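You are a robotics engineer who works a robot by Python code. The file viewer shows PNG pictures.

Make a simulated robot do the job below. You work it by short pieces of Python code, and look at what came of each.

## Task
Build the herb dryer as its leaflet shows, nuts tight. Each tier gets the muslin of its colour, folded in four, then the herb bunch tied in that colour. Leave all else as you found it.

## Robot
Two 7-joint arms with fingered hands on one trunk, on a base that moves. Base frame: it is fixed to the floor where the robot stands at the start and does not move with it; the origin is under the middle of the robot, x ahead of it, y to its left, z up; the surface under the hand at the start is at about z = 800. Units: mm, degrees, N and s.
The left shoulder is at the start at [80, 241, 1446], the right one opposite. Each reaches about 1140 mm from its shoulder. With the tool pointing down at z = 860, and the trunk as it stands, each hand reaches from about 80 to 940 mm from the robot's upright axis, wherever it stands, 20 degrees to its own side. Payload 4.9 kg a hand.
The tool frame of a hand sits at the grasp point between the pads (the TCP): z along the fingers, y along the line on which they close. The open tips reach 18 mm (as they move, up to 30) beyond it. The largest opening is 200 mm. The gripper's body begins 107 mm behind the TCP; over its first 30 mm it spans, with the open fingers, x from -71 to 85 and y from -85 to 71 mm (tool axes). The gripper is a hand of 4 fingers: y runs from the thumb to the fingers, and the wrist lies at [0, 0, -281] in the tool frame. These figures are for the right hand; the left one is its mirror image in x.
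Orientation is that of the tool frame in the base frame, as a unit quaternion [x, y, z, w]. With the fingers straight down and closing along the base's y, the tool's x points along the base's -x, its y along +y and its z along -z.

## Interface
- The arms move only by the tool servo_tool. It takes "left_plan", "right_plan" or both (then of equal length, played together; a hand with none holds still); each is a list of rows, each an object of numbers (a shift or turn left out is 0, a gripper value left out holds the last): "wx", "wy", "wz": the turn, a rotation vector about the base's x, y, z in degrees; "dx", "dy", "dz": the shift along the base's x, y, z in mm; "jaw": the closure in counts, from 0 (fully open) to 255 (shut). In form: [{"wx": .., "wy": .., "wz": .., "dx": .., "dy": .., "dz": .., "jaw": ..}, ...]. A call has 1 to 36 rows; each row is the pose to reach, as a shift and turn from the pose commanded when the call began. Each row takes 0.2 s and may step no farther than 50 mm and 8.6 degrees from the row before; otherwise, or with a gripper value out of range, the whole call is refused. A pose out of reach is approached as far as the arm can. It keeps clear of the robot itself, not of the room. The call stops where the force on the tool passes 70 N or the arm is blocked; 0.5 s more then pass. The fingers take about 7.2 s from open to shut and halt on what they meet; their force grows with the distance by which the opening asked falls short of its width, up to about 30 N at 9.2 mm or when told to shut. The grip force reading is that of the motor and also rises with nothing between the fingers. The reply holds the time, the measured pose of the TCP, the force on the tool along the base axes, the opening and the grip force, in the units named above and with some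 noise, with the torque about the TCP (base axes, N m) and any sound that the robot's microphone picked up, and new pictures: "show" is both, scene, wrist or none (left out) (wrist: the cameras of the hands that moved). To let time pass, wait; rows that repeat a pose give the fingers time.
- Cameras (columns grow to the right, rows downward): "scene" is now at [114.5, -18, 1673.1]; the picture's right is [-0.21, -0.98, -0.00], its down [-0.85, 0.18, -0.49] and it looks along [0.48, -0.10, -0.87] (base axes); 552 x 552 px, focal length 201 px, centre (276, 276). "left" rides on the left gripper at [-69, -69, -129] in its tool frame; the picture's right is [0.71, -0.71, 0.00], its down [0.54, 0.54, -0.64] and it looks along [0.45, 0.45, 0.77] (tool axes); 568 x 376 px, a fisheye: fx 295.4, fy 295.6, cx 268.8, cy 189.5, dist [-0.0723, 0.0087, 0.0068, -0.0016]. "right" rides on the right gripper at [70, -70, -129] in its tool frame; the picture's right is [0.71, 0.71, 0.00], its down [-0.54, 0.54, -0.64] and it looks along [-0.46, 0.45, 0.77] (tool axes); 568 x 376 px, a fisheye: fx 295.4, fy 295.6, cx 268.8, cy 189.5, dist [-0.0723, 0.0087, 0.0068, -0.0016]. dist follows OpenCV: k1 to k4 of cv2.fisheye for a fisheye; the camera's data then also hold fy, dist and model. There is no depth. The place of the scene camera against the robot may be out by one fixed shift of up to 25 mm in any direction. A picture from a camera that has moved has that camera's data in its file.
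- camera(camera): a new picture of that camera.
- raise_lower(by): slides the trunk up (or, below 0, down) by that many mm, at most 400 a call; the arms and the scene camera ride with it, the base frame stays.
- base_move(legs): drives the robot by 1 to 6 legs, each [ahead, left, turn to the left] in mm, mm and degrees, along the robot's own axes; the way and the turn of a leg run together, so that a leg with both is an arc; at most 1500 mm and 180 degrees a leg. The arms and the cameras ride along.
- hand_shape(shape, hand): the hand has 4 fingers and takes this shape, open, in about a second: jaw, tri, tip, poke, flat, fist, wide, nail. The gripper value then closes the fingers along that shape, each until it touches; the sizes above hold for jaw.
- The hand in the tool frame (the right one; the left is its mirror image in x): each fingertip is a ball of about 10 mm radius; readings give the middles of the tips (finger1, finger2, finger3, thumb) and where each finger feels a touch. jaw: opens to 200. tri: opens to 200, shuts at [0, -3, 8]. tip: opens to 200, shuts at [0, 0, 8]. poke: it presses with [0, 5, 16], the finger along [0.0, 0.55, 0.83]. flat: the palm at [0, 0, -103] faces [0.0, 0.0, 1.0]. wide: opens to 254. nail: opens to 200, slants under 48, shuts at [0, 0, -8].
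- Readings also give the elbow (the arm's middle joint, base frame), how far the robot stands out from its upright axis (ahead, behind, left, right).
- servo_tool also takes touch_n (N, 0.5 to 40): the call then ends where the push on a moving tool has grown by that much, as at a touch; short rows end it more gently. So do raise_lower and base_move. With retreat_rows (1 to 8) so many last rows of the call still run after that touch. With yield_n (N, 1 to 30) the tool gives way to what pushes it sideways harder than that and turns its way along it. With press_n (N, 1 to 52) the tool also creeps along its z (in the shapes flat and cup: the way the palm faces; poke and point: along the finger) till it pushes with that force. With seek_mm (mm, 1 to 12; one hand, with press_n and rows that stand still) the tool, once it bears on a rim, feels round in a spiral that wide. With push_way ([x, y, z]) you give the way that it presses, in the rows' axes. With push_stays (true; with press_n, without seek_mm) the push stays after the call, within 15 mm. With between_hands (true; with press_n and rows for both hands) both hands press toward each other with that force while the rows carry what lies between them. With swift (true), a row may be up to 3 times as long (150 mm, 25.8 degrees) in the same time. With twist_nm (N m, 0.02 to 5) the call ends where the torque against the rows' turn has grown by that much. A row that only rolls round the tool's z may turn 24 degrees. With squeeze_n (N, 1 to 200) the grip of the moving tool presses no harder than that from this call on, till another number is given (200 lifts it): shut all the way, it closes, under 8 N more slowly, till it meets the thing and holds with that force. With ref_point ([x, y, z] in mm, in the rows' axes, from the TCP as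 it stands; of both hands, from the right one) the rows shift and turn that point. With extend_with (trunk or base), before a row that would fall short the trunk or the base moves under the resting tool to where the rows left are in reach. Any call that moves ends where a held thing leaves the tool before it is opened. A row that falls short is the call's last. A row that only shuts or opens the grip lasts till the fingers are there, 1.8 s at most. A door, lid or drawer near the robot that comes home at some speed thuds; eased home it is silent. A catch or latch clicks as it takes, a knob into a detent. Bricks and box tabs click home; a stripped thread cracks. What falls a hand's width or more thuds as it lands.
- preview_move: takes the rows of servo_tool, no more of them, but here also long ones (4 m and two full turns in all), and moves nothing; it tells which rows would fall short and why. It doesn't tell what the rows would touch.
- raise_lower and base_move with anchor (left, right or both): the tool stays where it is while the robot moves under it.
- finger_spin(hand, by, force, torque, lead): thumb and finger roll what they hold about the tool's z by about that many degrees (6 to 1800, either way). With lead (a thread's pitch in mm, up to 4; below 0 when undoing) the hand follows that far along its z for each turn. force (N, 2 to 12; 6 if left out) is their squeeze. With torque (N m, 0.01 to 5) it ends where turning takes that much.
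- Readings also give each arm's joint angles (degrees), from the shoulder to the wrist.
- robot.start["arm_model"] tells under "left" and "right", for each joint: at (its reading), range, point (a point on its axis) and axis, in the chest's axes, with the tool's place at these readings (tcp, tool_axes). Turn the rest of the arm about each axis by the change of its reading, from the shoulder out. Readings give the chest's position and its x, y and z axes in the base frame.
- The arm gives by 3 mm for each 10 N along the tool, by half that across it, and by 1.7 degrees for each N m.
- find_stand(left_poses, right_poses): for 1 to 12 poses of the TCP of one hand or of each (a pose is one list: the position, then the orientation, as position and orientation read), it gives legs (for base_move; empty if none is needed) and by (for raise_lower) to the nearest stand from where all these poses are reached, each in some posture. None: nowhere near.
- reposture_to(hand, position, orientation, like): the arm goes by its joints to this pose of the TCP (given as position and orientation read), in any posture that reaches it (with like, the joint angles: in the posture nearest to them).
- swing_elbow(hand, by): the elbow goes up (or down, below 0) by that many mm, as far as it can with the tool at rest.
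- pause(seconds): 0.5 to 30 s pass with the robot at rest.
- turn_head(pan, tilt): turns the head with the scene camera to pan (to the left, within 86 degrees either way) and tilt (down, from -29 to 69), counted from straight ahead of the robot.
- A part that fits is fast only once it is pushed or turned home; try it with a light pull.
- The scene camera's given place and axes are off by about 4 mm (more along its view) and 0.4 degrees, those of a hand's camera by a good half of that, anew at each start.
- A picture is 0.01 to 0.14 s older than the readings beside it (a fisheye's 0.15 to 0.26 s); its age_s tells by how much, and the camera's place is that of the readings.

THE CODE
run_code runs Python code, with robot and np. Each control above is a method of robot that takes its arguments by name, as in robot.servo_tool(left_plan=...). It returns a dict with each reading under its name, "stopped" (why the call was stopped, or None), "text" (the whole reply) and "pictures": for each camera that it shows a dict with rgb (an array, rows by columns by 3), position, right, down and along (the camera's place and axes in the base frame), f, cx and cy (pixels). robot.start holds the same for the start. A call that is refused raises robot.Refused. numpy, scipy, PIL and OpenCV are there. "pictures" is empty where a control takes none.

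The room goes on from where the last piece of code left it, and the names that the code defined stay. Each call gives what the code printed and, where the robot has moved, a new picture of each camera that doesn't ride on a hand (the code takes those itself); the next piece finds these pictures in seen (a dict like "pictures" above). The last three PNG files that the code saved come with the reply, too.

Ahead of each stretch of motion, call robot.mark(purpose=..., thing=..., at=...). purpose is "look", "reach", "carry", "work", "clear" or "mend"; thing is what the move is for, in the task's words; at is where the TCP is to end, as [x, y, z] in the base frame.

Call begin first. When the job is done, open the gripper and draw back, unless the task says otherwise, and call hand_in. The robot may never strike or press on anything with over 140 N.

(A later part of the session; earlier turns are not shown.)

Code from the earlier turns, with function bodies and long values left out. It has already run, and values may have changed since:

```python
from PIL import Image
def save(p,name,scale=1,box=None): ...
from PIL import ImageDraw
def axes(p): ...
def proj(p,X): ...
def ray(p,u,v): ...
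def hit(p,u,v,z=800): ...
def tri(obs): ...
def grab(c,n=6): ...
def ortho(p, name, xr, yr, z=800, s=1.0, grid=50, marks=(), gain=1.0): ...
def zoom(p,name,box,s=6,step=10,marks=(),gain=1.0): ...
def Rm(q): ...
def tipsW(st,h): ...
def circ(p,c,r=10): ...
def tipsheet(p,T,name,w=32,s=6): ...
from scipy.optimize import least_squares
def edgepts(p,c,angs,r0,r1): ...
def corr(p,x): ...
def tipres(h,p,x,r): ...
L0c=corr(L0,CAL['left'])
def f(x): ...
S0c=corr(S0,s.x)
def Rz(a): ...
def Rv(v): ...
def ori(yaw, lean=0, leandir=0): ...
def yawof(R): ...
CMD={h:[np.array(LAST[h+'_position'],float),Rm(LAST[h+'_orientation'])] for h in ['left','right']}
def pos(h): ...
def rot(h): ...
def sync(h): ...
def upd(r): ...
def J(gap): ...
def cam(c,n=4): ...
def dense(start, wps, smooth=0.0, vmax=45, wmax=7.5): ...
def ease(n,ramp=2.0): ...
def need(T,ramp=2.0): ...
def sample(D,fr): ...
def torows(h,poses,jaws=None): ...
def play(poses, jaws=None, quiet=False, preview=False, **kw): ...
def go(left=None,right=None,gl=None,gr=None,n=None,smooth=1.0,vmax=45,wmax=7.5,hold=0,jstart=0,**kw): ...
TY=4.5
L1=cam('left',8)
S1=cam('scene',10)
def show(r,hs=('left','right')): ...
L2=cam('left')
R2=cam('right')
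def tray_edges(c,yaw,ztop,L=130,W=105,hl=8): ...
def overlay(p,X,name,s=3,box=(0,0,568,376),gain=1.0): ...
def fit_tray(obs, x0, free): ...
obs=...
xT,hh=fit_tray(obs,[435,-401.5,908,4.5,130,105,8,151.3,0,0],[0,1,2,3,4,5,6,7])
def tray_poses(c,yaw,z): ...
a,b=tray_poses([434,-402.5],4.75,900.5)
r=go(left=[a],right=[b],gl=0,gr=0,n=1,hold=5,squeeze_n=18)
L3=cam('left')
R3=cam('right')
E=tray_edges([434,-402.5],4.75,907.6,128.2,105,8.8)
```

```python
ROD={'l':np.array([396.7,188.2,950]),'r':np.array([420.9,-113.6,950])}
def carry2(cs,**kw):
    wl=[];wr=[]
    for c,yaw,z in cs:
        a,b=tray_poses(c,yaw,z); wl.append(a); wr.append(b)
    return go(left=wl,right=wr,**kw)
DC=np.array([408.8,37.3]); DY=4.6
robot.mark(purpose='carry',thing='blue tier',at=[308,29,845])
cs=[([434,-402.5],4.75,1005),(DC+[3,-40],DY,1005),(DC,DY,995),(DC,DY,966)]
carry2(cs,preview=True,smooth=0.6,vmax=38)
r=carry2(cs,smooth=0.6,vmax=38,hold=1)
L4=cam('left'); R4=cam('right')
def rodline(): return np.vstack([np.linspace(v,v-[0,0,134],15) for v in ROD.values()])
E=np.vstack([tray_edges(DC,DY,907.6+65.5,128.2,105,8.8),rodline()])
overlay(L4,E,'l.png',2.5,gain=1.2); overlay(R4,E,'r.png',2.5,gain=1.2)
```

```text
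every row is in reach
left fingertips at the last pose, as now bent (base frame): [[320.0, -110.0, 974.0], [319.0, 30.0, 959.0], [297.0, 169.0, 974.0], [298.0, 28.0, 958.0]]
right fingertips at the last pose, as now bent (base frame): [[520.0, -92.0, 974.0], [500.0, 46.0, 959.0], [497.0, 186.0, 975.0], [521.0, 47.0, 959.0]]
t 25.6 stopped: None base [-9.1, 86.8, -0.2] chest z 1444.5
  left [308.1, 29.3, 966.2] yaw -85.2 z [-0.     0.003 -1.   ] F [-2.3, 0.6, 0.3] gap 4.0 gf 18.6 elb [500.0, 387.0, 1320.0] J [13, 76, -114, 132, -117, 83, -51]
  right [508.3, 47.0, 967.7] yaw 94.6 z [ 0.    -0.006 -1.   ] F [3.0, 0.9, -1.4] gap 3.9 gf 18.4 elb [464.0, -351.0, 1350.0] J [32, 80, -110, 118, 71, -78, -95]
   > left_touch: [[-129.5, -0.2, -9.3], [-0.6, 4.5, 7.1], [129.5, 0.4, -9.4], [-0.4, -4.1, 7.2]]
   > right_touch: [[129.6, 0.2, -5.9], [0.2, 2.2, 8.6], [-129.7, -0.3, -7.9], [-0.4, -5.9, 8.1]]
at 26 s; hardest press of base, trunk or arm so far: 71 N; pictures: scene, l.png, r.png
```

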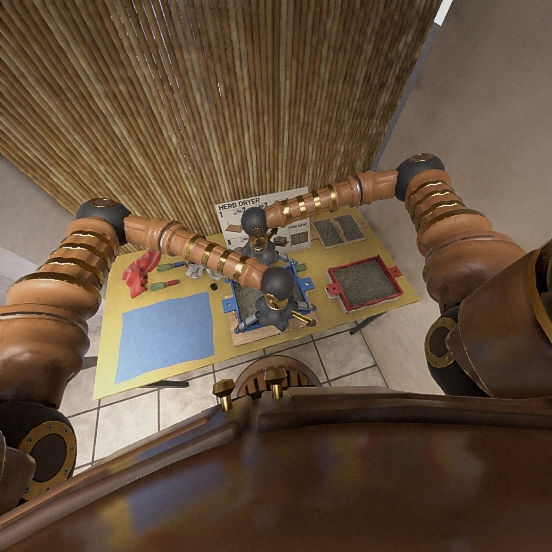

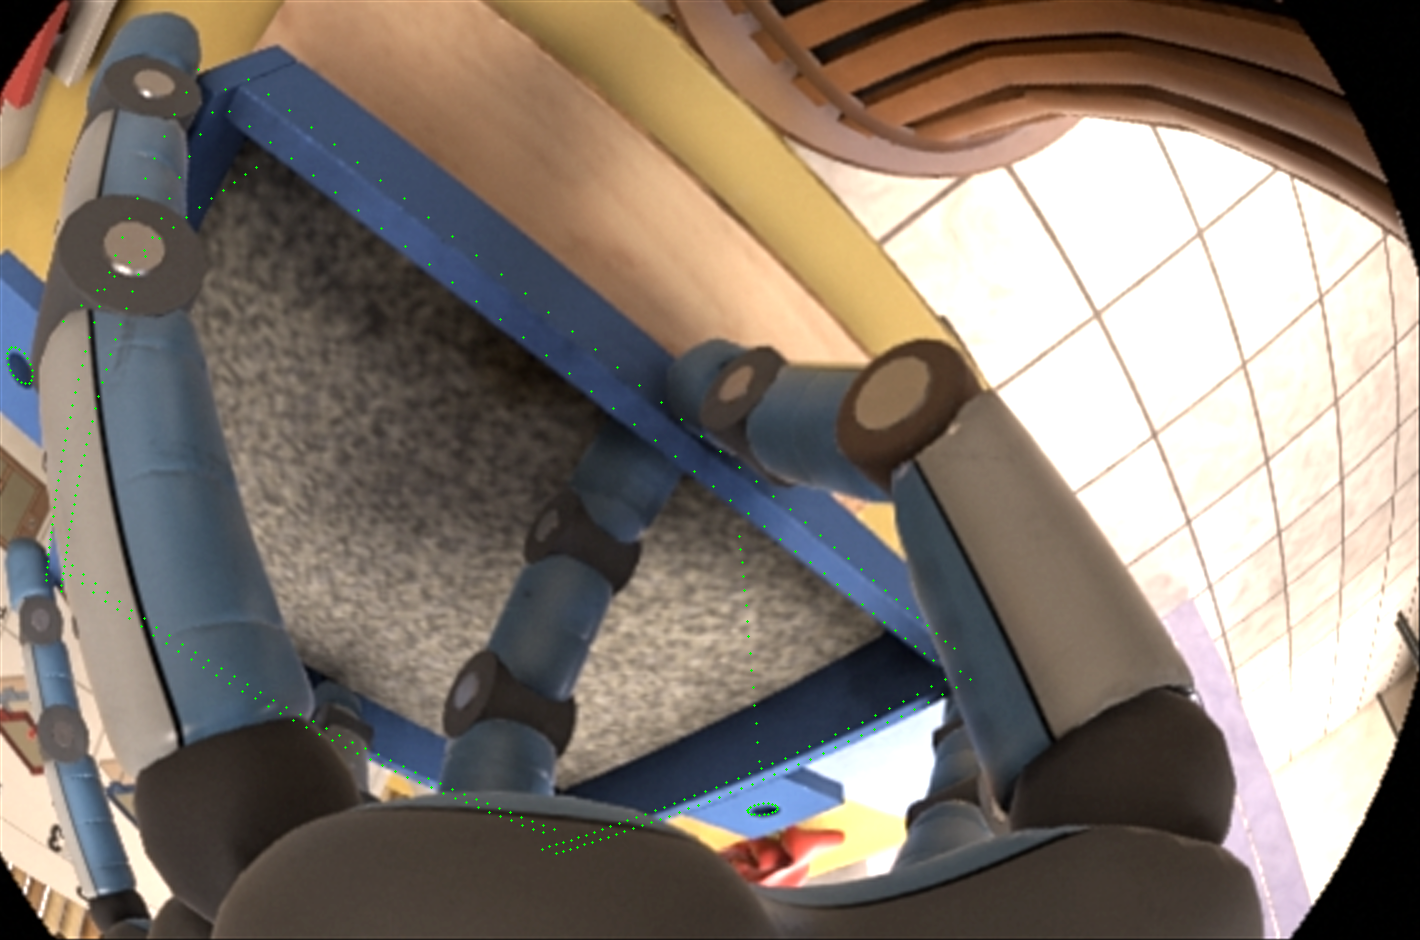

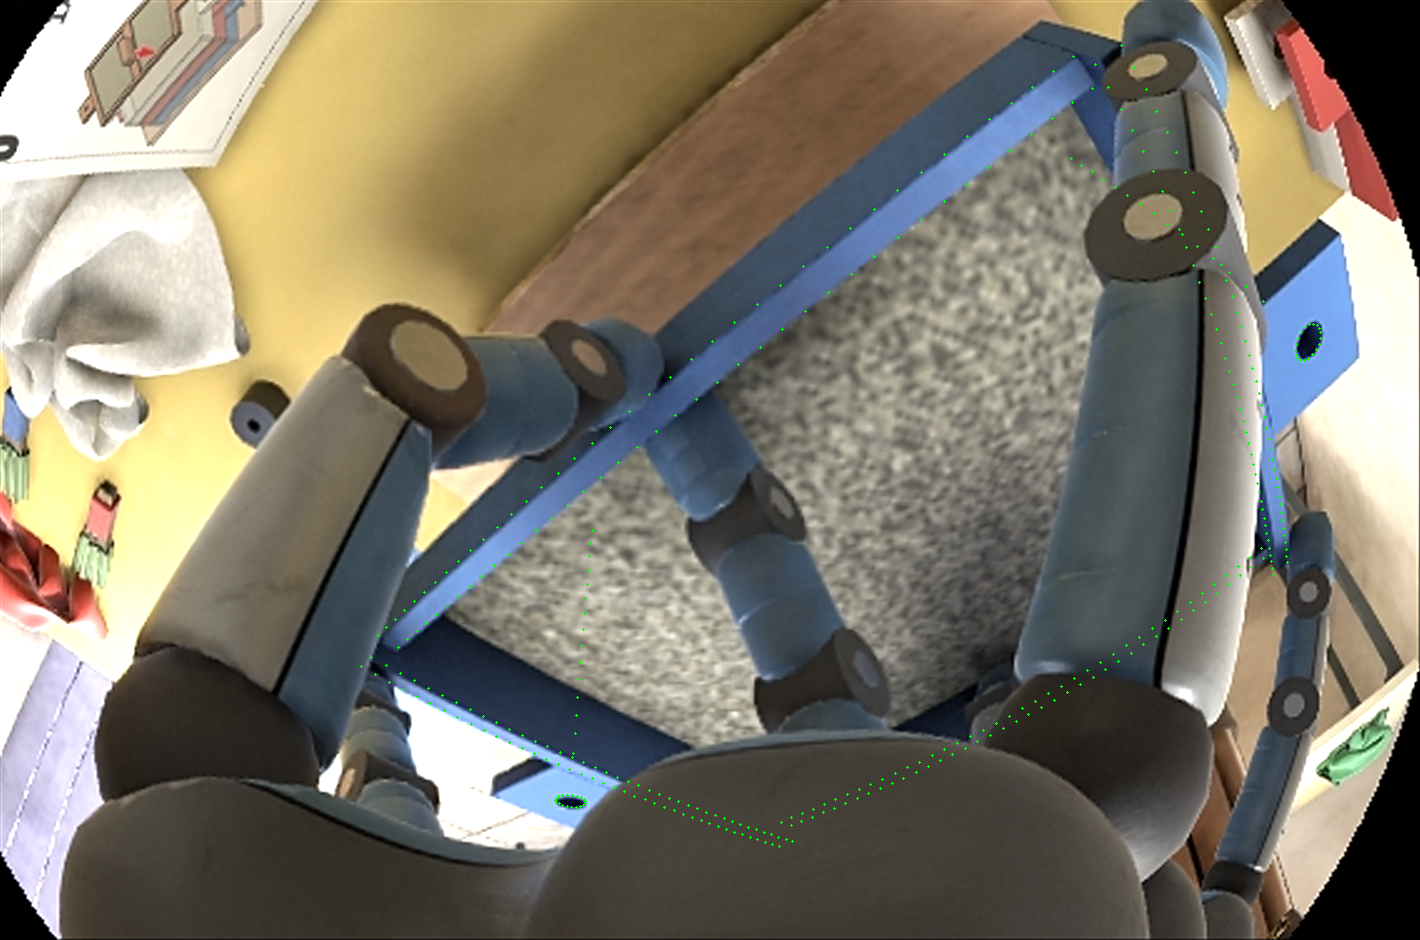

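```python
r=carry2([(DC,DY,932)],vmax=6,touch_n=7)
L4=cam('left'); R4=cam('right')
def earviews(L,R,name):
    a=zoom(L,None,(270,290,350,350),6,0); b=zoom(L,None,(0,110,40,190),6,0).resize((180,360)); c=zoom(R,None,(190,290,270,350),6,0); d=zoom(R,None,(490,100,568,180),4.5,0)
    Image.fromarray(np.hstack([np.array(i)[:360] for i in (a,b,c,d)])).save(name)
earviews(L4,R4,'e.png')
```

```text
t 27.7 stopped: None base [-9.1, 86.9, -0.2] chest z 1444.0
  left [308.7, 30.0, 932.2] yaw -85.4 z [-0.     0.003 -1.   ] F [-3.6, 0.9, -1.8] gap 4.0 gf 17.7 elb [495.0, 387.0, 1304.0] J [13, 74, -117, 130, -120, 81, -52]
  right [508.9, 46.7, 933.3] yaw 94.5 z [ 0.    -0.003 -1.   ] F [2.3, 0.4, -1.3] gap 3.9 gf 18.0 elb [461.0, -348.0, 1333.0] J [32, 78, -113, 116, 68, -76, -95]
   > left_touch: [[-130.5, 0.2, -10.6], [0.0, 4.0, 6.6], [130.4, -0.6, -8.8], [-0.6, -4.0, 8.4]]
   > right_touch: [[130.0, 1.0, -7.3], [0.3, 1.8, 7.2], [-129.4, -0.8, -8.3], [-0.4, -6.1, 7.7]]
at 28 s; hardest press of base, trunk or arm so far: 71 N; pictures: scene, e.png
```

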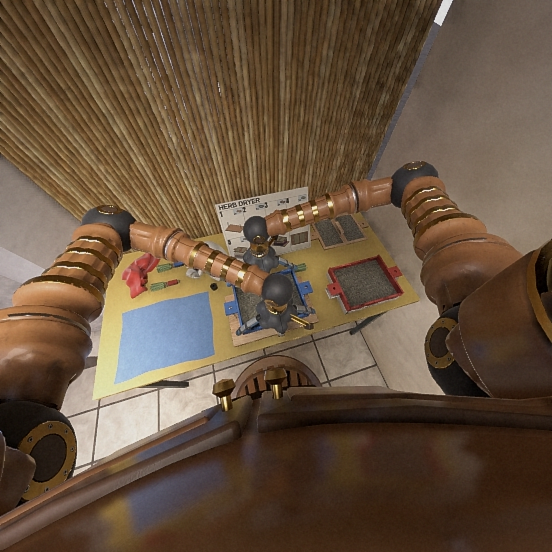

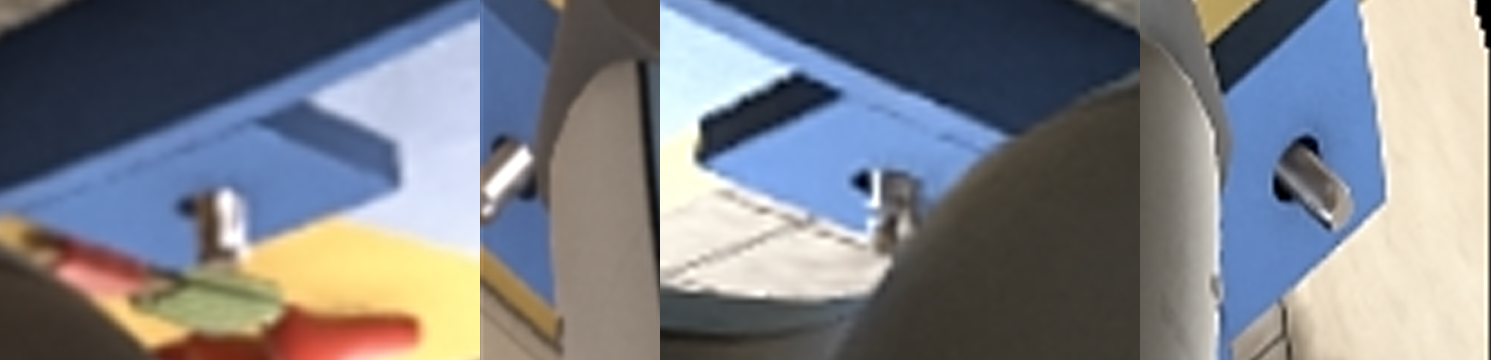

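```python
DC=np.array([408.0,37.0]); DY=4.9
r=carry2([(DC,DY,853)],vmax=16,quiet=True)
show(r)
r=carry2([(DC,DY,843)],vmax=3,touch_n=5)
```

```text
t 29.4 stopped: None base [-9.1, 86.9, -0.2] chest z 1444.9
  left [307.5, 28.6, 853.0] yaw -85.2 z [-0.     0.003 -1.   ] F [-1.2, 1.6, -0.2] gap 4.0 gf 18.2 elb [480.0, 381.0, 1263.0] J [12, 69, -124, 122, -127, 76, -54]
  right [507.7, 46.5, 854.2] yaw 94.7 z [-0.001 -0.004 -1.   ] F [1.1, 0.8, -0.2] gap 3.9 gf 17.9 elb [451.0, -335.0, 1288.0] J [30, 72, -118, 109, 62, -72, -97]
   > left_touch: [[-131.3, 0.1, -9.8], [0.5, 4.5, 7.2], [130.0, 0.1, -9.5], [-0.3, -3.9, 8.3]]
   > right_touch: [[130.1, 0.0, -6.7], [-0.6, 2.2, 8.5], [-130.1, -0.5, -6.4], [-0.2, -4.3, 7.4]]
t 31.2 stopped: stopped in row 5 (right hand): the force on the tool changed by as much as was asked; the commanded pose now lies on the row's line, as far along as the tool got base [-9.0, 86.9, -0.2] chest z 1444.8
  left [307.8, 29.2, 844.9] yaw -85.2 z [-0.     0.003 -1.   ] F [-1.6, 0.7, -1.0] gap 4.0 gf 18.4 elb [479.0, 381.0, 1260.0] J [12, 69, -125, 122, -128, 75, -54]
  right [508.0, 47.1, 846.8] yaw 94.7 z [ 0.    -0.003 -1.   ] F [1.0, 0.4, 0.1] gap 3.9 gf 18.0 elb [450.0, -333.0, 1283.0] J [30, 71, -118, 108, 62, -71, -97]
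   > left_touch: [[-130.5, -0.2, -10.2], [-0.2, 4.8, 5.9], [129.8, 0.7, -9.4], [0.3, -3.0, 8.1]]
   > right_touch: [[130.4, 0.1, -6.5], [0.1, 4.0, 7.8], [-129.4, 1.2, -7.7], [-0.1, -5.2, 7.7]]
   > stopped in row 5 (right hand): the force on the tool changed by as much as was asked; the commanded pose now lies on the row's line, as far along as the tool got
at 31 s; hardest press of base, trunk or arm so far: 71 N; pictures: scene
```

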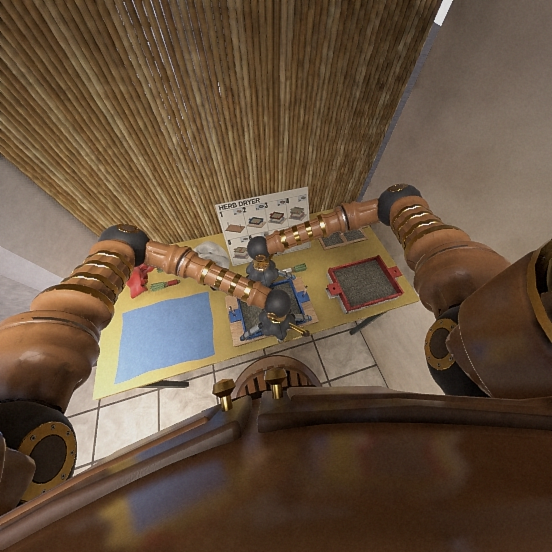

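```python
S5=cam('scene',6)
a=ortho(S5,None,(-600,1400),(0,2500),0,0.3)
ortho(S5,'o.png',(-600,1400),(0,2500),0,0.5,grid=200)
ortho(L4,'l.png',(-600,1400),(0,2500),0,0.5,grid=200,gain=0.9)
ortho(L0c,'r.png',(-600,1400),(0,2500),0,0.5,grid=200,gain=0.9)
```

```text
at 31 s; hardest press of base, trunk or arm so far: 71 N; pictures: o.png, l.png, r.png
```

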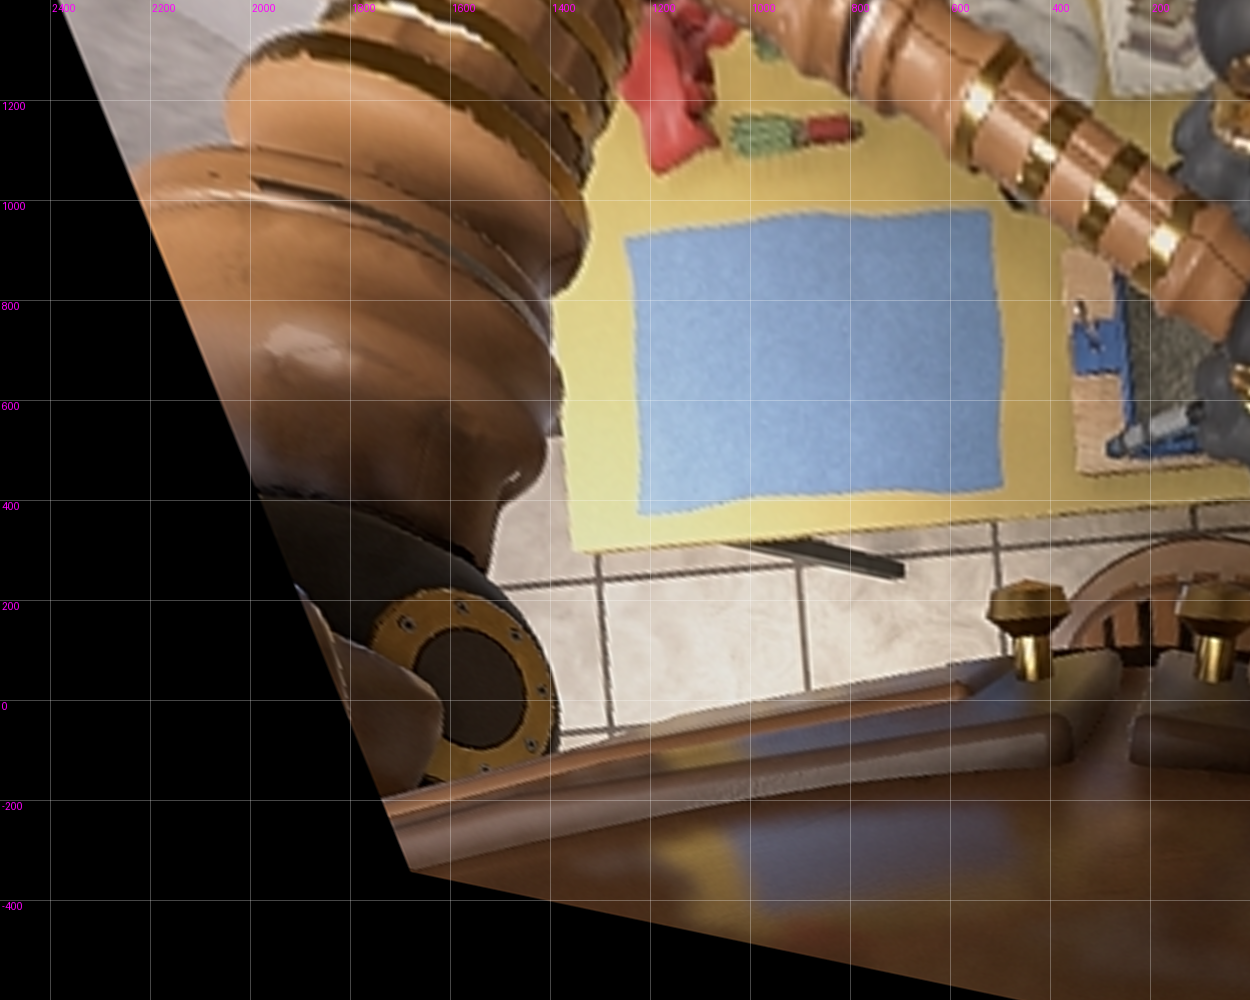

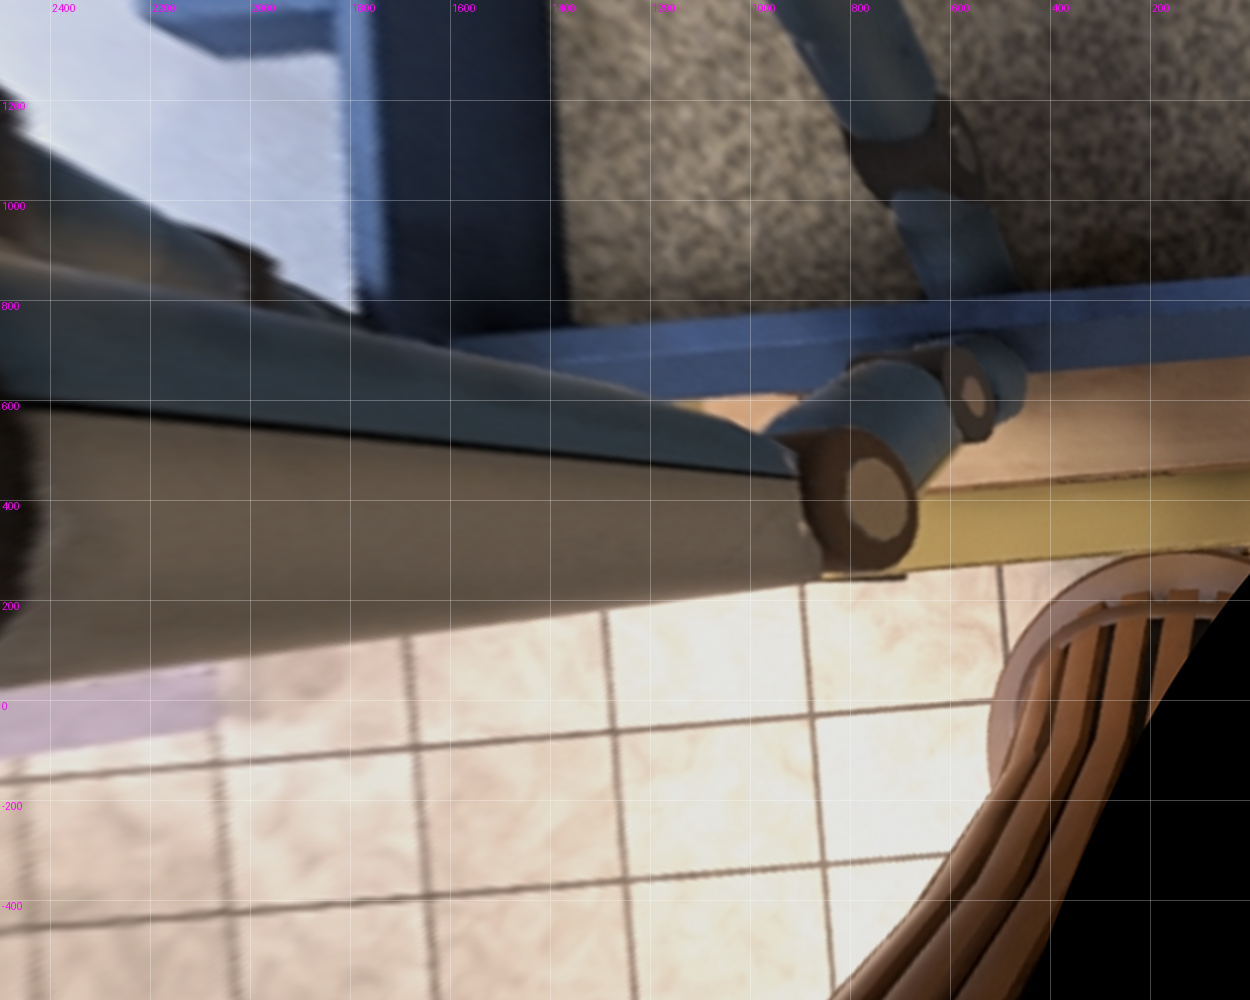

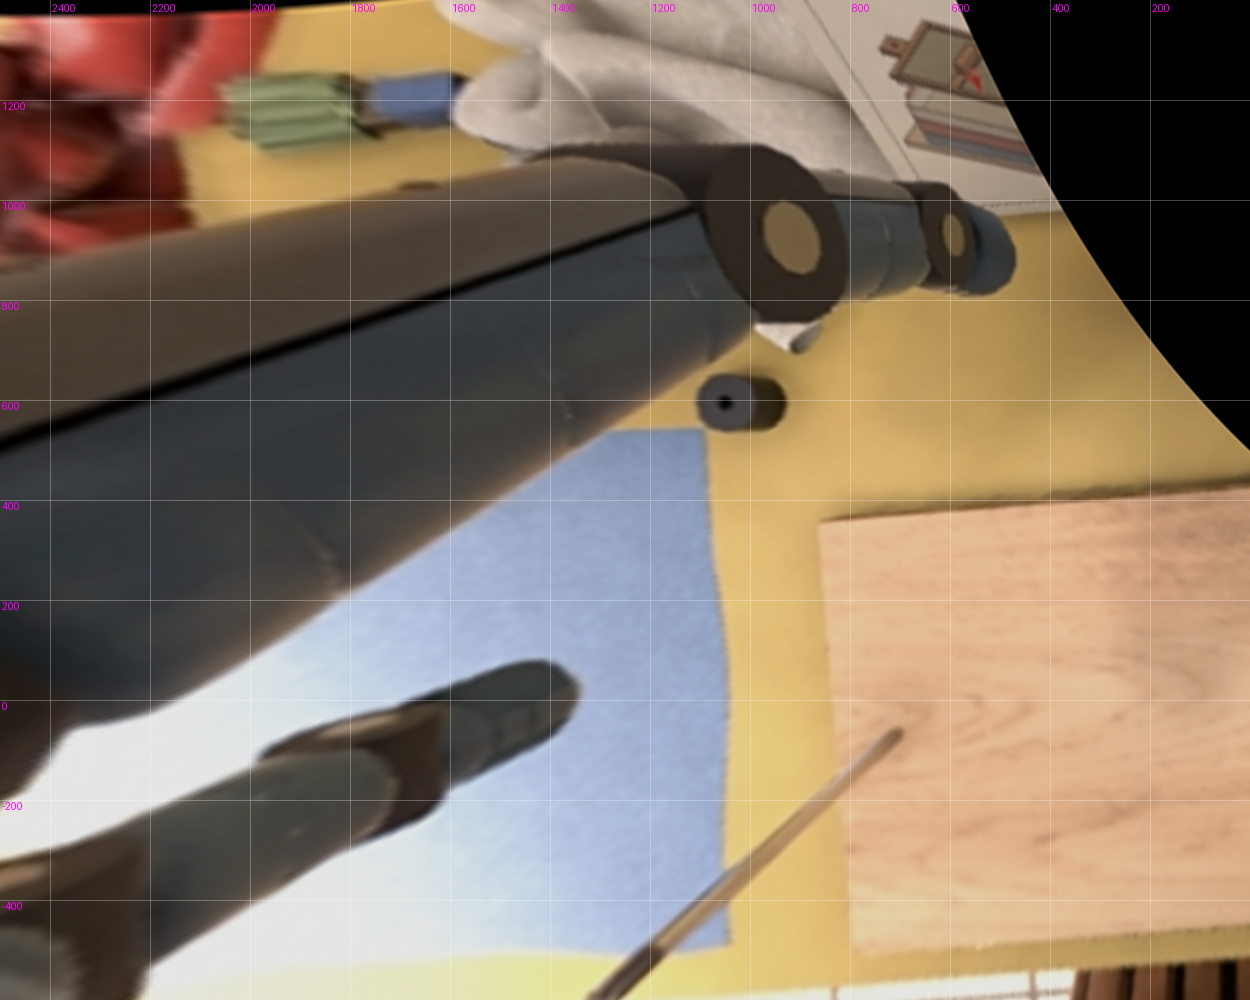

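```python
def handpts(h,p,R,gap=30):
    m=1 if h=='right' else -1; g=gap/2+10
    ch=lambda a,b,ra,rb,n=4:[(*(np.array(a)+(np.array(b)-np.array(a))*t),ra+(rb-ra)*t) for t in np.linspace(0,1,n)]
    A=[]
    for s in (1,-1):
        k=70+0.22*gap
        A+=ch((0,s*45,-112),(0,s*k,-48),20,14)+ch((0,s*k,-48),(0,s*g,8),14,10.5,5)
        A+=ch((s*45,0,-112),(s*103,0,-60),20,14)+ch((s*103,0,-60),(s*145,0,-12),14,10.5,5)
    A+=[(0,0,-150,62),(0,0,-205,45),(0,0,-281,52)]+ch((m*72,-72,-135),(m*30,-30,-215),26,15)
    A=np.array(A,float); return A[:,:3]@R.T+p,A[:,3]
STACK_TOP=[852]
def envclear(X,r):
    d={}
    for k,v in ROD.items():
        z=np.clip(X[:,2],816,950); d['rod'+k]=(np.sqrt((X[:,0]-v[0])**2+(X[:,1]-v[1])**2+(X[:,2]-z)**2)-r-4).min()
    Q=(X-[408.5,37.2,0])@Rz(4.7); T=STACK_TOP[0]
    def box(c,hs): q=np.abs(Q-c)-hs; return (np.linalg.norm(np.maximum(q,0),axis=1)+np.minimum(q.max(1),0)-r).min()
    d['tier']=min([box([0,s*124,(T+816)/2],[105,4,(T-816)/2]) for s in(1,-1)]+[box([s*101,0,(T-9+816)/2],[4,128,(T-9-816)/2]) for s in(1,-1)]+[box([0,s*150,T-5],[25,22,5]) for s in(1,-1)])
    d['board']=box([0,0,808],[115,185,8])
    n=np.array([-0.94,0,0.34]); L=(Q-[268,-45,800]); 
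    along=np.clip(L@np.array([0.34,0,0.94]),0,300); yy=np.clip(L[:,1],-215,215)
    d['leaf']=(np.linalg.norm(L-np.outer(along,[0.34,0,0.94])-np.outer(yy,[0,1,0]),axis=1)-r).min()
    d['wall']=(500-Q[:,0]-r).min()
    return d
def check(left=None,right=None,gap=30,smooth=1.0,vmax=45,wmax=7.5,**kw):
    D={h:dense(CMD[h],w,smooth,vmax,wmax) for h,w in [('left',left),('right',right)] if w is not None}
    fr=np.r_[0,ease(40)]; ps={h:(sample(D[h],fr) if h in D else [CMD[h]]*41) for h in('left','right')}
    best={}
    for i in range(41):
        (A,ra),(B,rb)=[handpts(h,*ps[h][i],gap) for h in('left','right')]
        d={'hands':(np.linalg.norm(A[:,None]-B[None],axis=2)-ra[:,None]-rb[None]).min()}
        for h,X,r in(('left',A,ra),('right',B,rb)):
            if h in D: d.update({h[0].upper()+k:v for k,v in envclear(X,r).items()})
        for k,v in d.items():
            if k not in best or v<best[k][0]: best[k]=(round(float(v)),i)
    print('clearance',{k:v for k,v in best.items() if v[0]<45 or k=='hands'})
print('leaflet', hit(L1,567-547/3,375-927/3,800),hit(L1,567-1348/3,375-907/3,800), tri([(L1,567-556/3,375-347/3),(S0c,194.2,209)]), 'back edge',hit(S1,200,244,800),hit(S1,300,215,800))
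robot.mark(purpose='clear',thing='blue tier',at=[308,29,990])
go(left=[(CMD['left'][0],None)],right=[(CMD['right'][0],None)],gl=34,gr=34,n=1,hold=1)
pl,pr=CMD['left'][0].copy(),CMD['right'][0].copy()
wl=[([pl[0],pl[1],990],None),([290,200,995],ori(-60)),([282,345,985],ori(TY))]
wr=[([pr[0],pr[1],990],None),([470,20,995],ori(75)),([312,12,985],ori(TY))]
check(wl,wr,smooth=0.7)
```

```text
leaflet [673.0499705  179.44965404 800.        ] [ 707.81536936 -243.03045549  800.        ] (array([ 820.57069114,  188.6955643 , 1063.49647017]), array([0.6, 0.6])) back edge [856.33726039 248.25091497 800.        ] [ 955.22066863 -336.42208497  800.        ]
t 33.8 stopped: None base [-9.1, 86.9, -0.2] chest z 1444.9
  left [307.6, 28.5, 844.1] yaw -85.2 z [ 0.003  0.    -1.   ] F [-2.8, 1.4, -0.5] gap 33.9 gf 0.1 elb [478.0, 381.0, 1259.0] J [12, 68, -125, 121, -128, 75, -54]
  right [507.7, 46.7, 845.6] yaw 94.7 z [ 0.    -0.003 -1.   ] F [0.7, 0.7, -0.9] gap 33.3 gf 0.1 elb [450.0, -334.0, 1283.0] J [30, 71, -118, 108, 62, -71, -97]
clearance {'hands': (17, 17), 'Lrodl': (40, 27), 'Ltier': (6, 0), 'Lboard': (10, 0), 'Rrodr': (42, 16), 'Rtier': (6, 0), 'Rboard': (12, 0)}
at 34 s; hardest press of base, trunk or arm so far: 71 N; pictures: scene
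```

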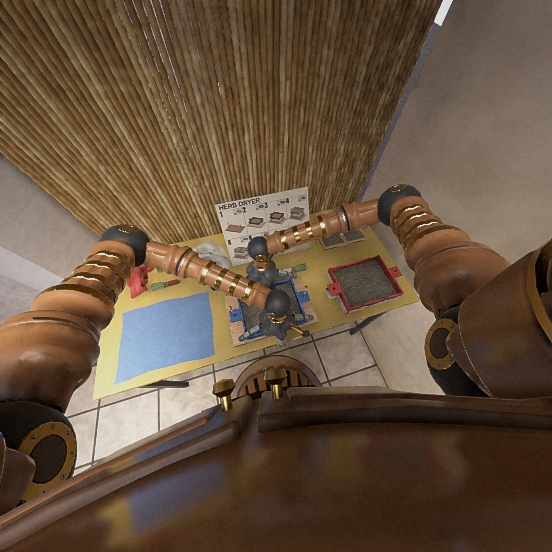

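```python
wl=[([pl[0],pl[1],990],None),([310,220,995],ori(-70)),([325,345,985],ori(TY))]
wr=[([pr[0],pr[1],990],None),([490,20,995],ori(88)),([345,12,985],ori(TY))]
check(wl,wr,smooth=0.7); go(wl,wr,preview=True,smooth=0.7)
robot.mark(purpose='reach',thing='blue muslin',at=[258,640,810])
go(wl,wr,smooth=0.7)
r=upd(robot.base_move(legs=[[-40,305,0]])); show(r); sync('left'); sync('right')
S6=cam('scene',8); L6=cam('left'); R6=cam('right')
ortho(S6,'o.png',(180,900),(-250,800),800,1.4)
save(R6,'r.png',2.2); save(L6,'l.png',2.2)
```

```text
clearance {'hands': (19, 8), 'Ltier': (6, 0), 'Lboard': (10, 0), 'Rrodr': (41, 16), 'Rtier': (6, 0), 'Rboard': (12, 0)}
left hand would fall short: row 8, 9, 10, 11, 12, 13, 14, 15, 16, 17, 18, 19 (row 8: joint 4 at its end (1 is at the shoulder); short by 20.0 mm and 2.0 degrees; the last pose is in reach with the trunk moved by 50.0 mm; with extend_with the robot looks for a place from which the rows are in reach)
left fingertips at the last pose, as now bent (base frame): [[470.0, 356.0, 998.0], [323.0, 370.0, 976.0], [179.0, 332.0, 997.0], [327.0, 317.0, 976.0]]
right fingertips at the last pose, as now bent (base frame): [[199.0, -1.0, 997.0], [343.0, 38.0, 976.0], [488.0, 23.0, 995.0], [347.0, -16.0, 976.0]]
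t 35.8 stopped: None base [-9.1, 86.9, -0.2] chest z 1445.5
  left [310.9, 182.8, 992.0] yaw -72.3 z [-0.007 -0.002 -1.   ] F [-0.8, 1.5, -1.7] gap 34.0 gf 0.0 elb [446.0, 564.0, 1364.0] J [37, 82, -121, 147, -121, 80, -47]
  right [461.0, 18.1, 992.5] yaw 71.3 z [-0.001  0.004 -1.   ] F [1.6, 0.3, -1.4] gap 33.3 gf 0.0 elb [437.0, -392.0, 1340.0] J [38, 78, -109, 128, 69, -83, -68]
   > left hand out of reach, approached as far as the arm can: row 8 (row 8: joint 4 at its end (1 is at the shoulder); short by 20.0 mm and 2.0 degrees)
t 37.8 stopped: None base [-48.3, 398.2, -0.5] chest z 1445.5
  left [273.2, 493.4, 991.9] yaw -72.8 z [-0.005 -0.004 -1.   ] F [-1.6, 1.4, -0.4] gap 34.0 gf 0.1 elb [413.0, 869.0, 1363.0] J [37, 82, -121, 147, -121, 80, -47]
  right [421.6, 328.0, 992.3] yaw 71.0 z [-0.002 -0.001 -1.   ] F [0.4, 0.5, -0.2] gap 33.3 gf 0.0 elb [394.0, -85.0, 1341.0] J [38, 78, -109, 128, 69, -83, -69]
at 38 s; hardest press of base, trunk or arm so far: 71 N; pictures: scene, o.png, r.png, l.png
```

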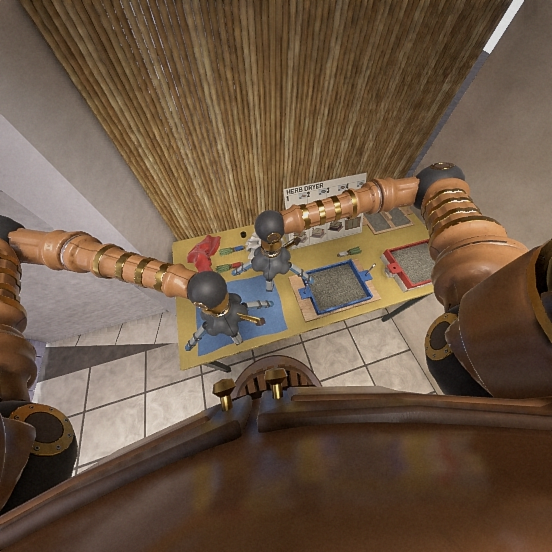

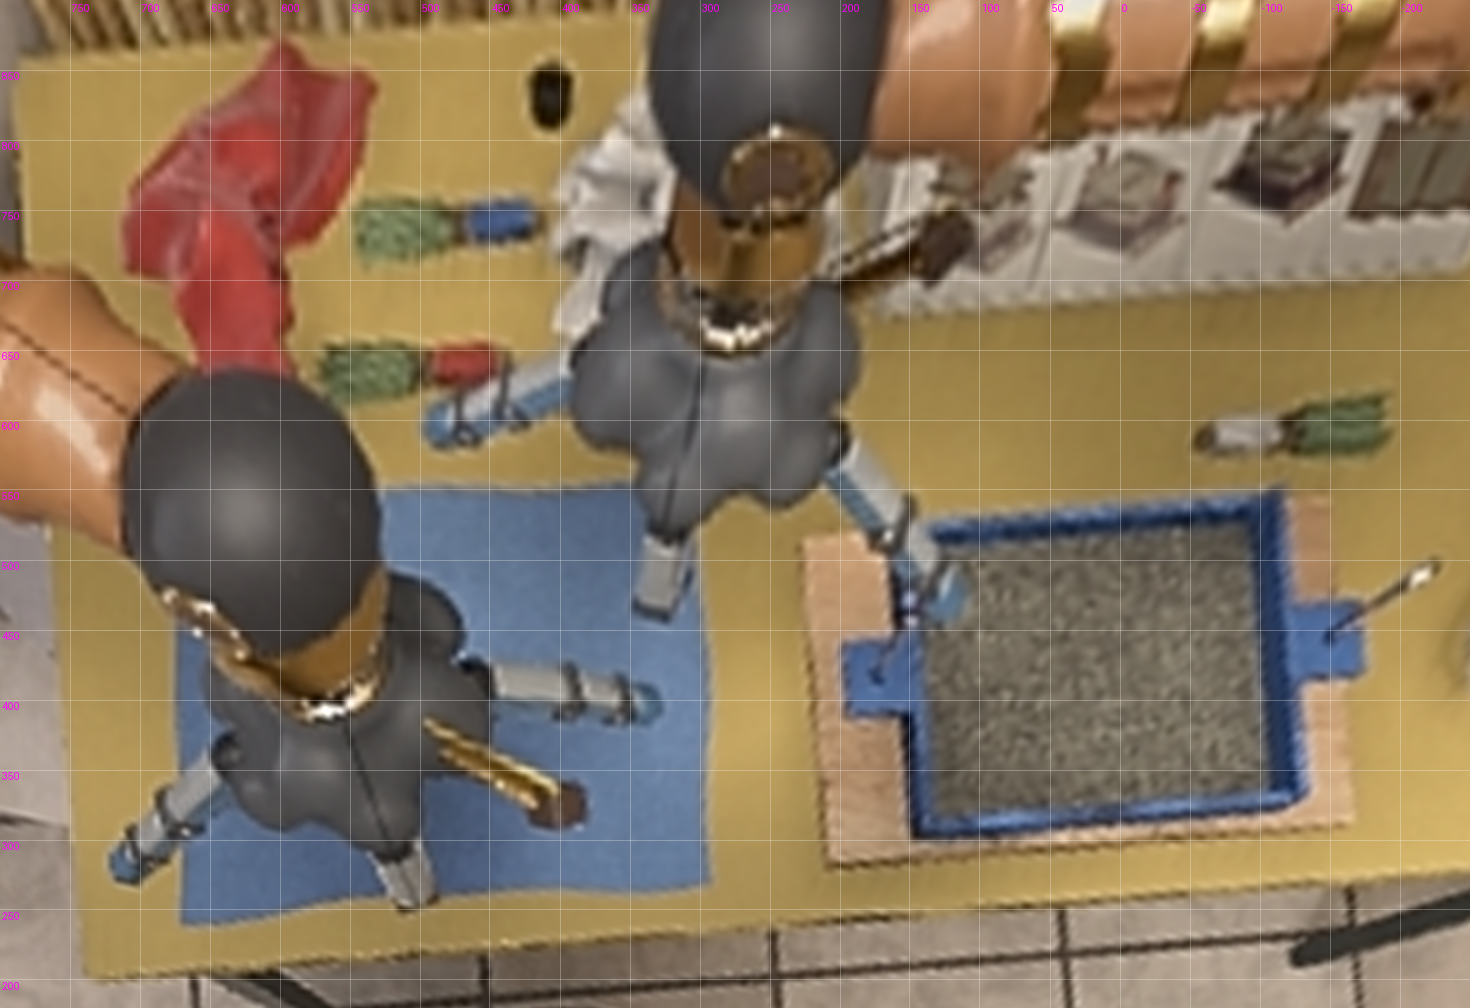

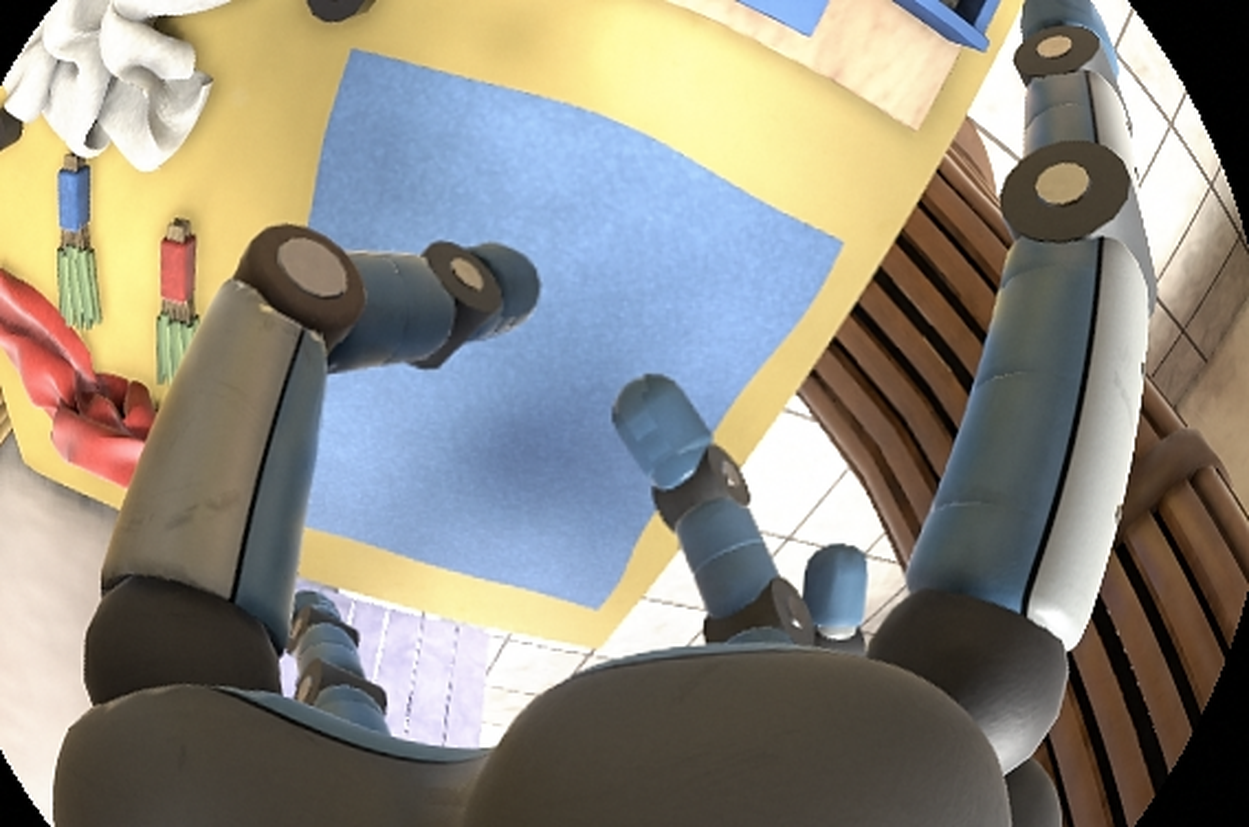

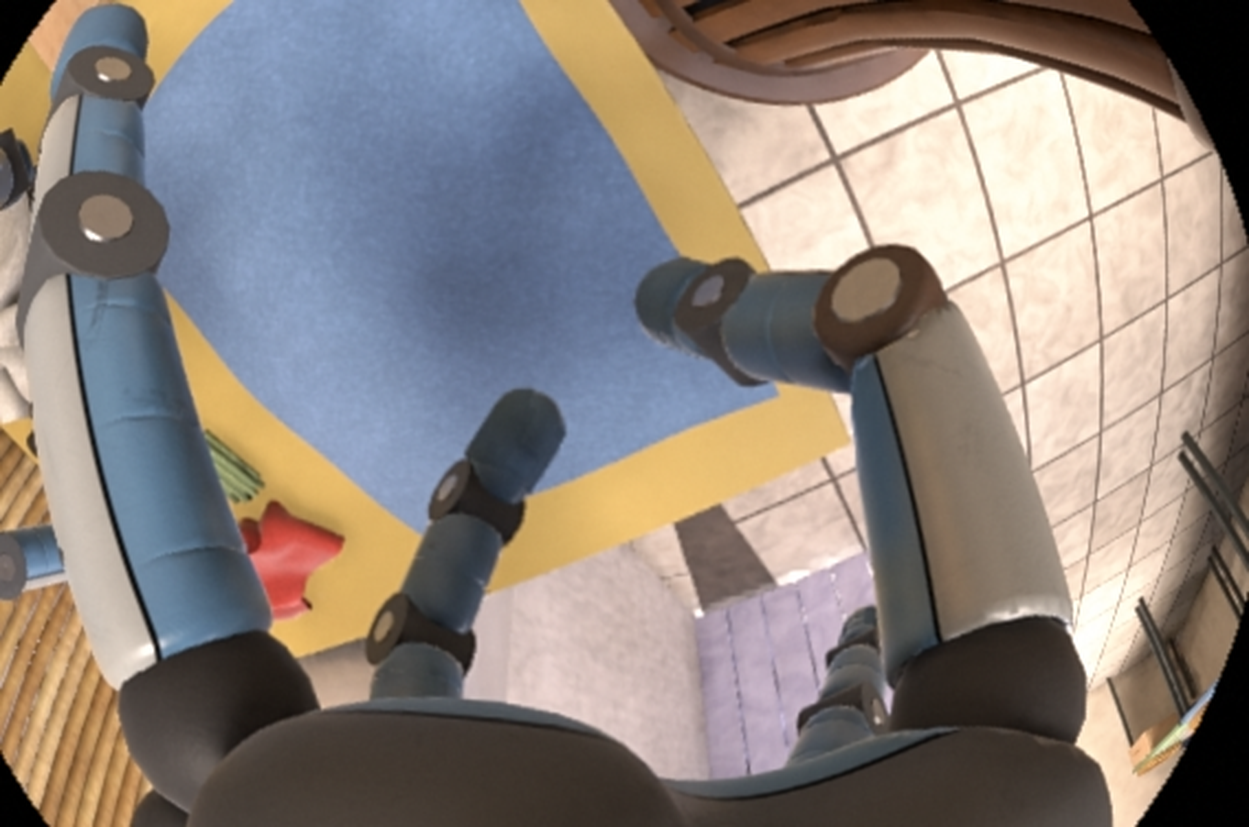

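```python
def envclear(X,r):
    d={}
    for k,v in ROD.items():
        z=np.clip(X[:,2],816,950); d['rod'+k]=(np.sqrt((X[:,0]-v[0])**2+(X[:,1]-v[1])**2+(X[:,2]-z)**2)-r-4).min()
    Q=(X-[408.5,37.2,0])@Rz(4.7); T=STACK_TOP[0]
    def box(c,hs): q=np.abs(Q-c)-hs; return (np.linalg.norm(np.maximum(q,0),axis=1)+np.minimum(q.max(1),0)-r).min()
    d['tier']=min([box([0,s*124,(T+816)/2],[105,4,(T-816)/2]) for s in(1,-1)]+[box([s*101,0,(T-9+816)/2],[4,128,(T-9-816)/2]) for s in(1,-1)]+[box([0,s*150,T-5],[25,22,5]) for s in(1,-1)])
    d['board']=box([0,0,808],[115,185,8])
    u=np.array([0.49,0,0.872]); L=Q-[275,-92,800]
    along=np.clip(L@u,0,302); yy=np.clip(L[:,1],-212,212)
    d['leaf']=(np.linalg.norm(L-np.outer(along,u)-np.outer(yy,[0,1,0]),axis=1)-r).min()
    d['wall']=(490-Q[:,0]-r).min()
    return d
def play(poses,jaws=None,quiet=False,preview=False,force=False,**kw):
    jaws=jaws or {}; n=len(next(iter(poses.values())))
    nch=int(np.ceil(n/36)); cuts=np.linspace(0,n,nch+1).round().astype(int)
    step=int(np.ceil(n/36)); idx=list(range(n-1,-1,-step))[::-1]
    tx=robot.preview_move(**{h+'_plan':torows(h,[ps[i] for i in idx]) for h,ps in poses.items()})['text']
    ok=tx.startswith('every row is in reach')
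    if preview: print(tx.split('\nleft fingertips')[0].split('\nright fingertips')[0]); return ok
    if not ok and not force: raise RuntimeError('not moved: '+tx)
    for a,b in zip(cuts[:-1],cuts[1:]):
        args={h+'_plan':torows(h,ps[a:b],jaws[h][a:b] if jaws.get(h) is not None else None) for h,ps in poses.items()}
        r=upd(robot.servo_tool(**args,**kw)); short='out of reach' in r['text']
        for h,ps in poses.items():
            CMD[h]=[np.array(ps[b-1][0],float),ps[b-1][1]]
            if r['stopped'] or short or kw.get('press_n') or kw.get('yield_n') or np.linalg.norm(CMD[h][0]-pos(h))>8: sync(h)
        if r['stopped'] or short: break
    if not quiet or r['stopped'] or short: show(r,tuple(poses))
    if short or (r['stopped'] and not (kw.get('touch_n') or kw.get('twist_nm') or kw.get('seek_mm'))): raise RuntimeError('move ended early')
    return r
robot.mark(purpose='reach',thing='blue muslin',at=[258,640,810])
r=upd(robot.raise_lower(by=120,anchor='both')); show(r); sync('left'); sync('right')
for nm,uv in dict(fr=(353,48),nr=(843,241),nl=(597,610)).items(): print(nm,hit(R6,uv[0]/2.2-.3,uv[1]/2.2-.3,801))
print('nl',hit(L6,779/2.2-.3,395/2.2-.3,801))
ortho(R6,'r.png',(200,850),(230,760),801,2)
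```

```text
t 40.3 stopped: None base [-48.3, 398.1, -0.5] chest z 1565.7
  left [273.3, 491.4, 991.2] yaw -72.8 z [-0.006 -0.001 -1.   ] F [-0.6, 0.4, 1.0] gap 34.0 gf 0.1 elb [396.0, 861.0, 1413.0] J [36, 74, -134, 136, -135, 74, -50]
  right [421.7, 325.8, 991.6] yaw 71.0 z [-0.002  0.003 -1.   ] F [0.3, -0.3, -2.4] gap 33.3 gf 0.1 elb [380.0, -70.0, 1397.0] J [38, 70, -119, 118, 58, -76, -71]
fr [553.54836355 315.54850434 801.        ]
nr [269.23197887 301.27308089 801.        ]
nl [238.2113924  679.25096702 801.        ]
nl [237.35075255 679.41127599 801.        ]
at 40 s; hardest press of base, trunk or arm so far: 71 N; pictures: scene, r.png
```

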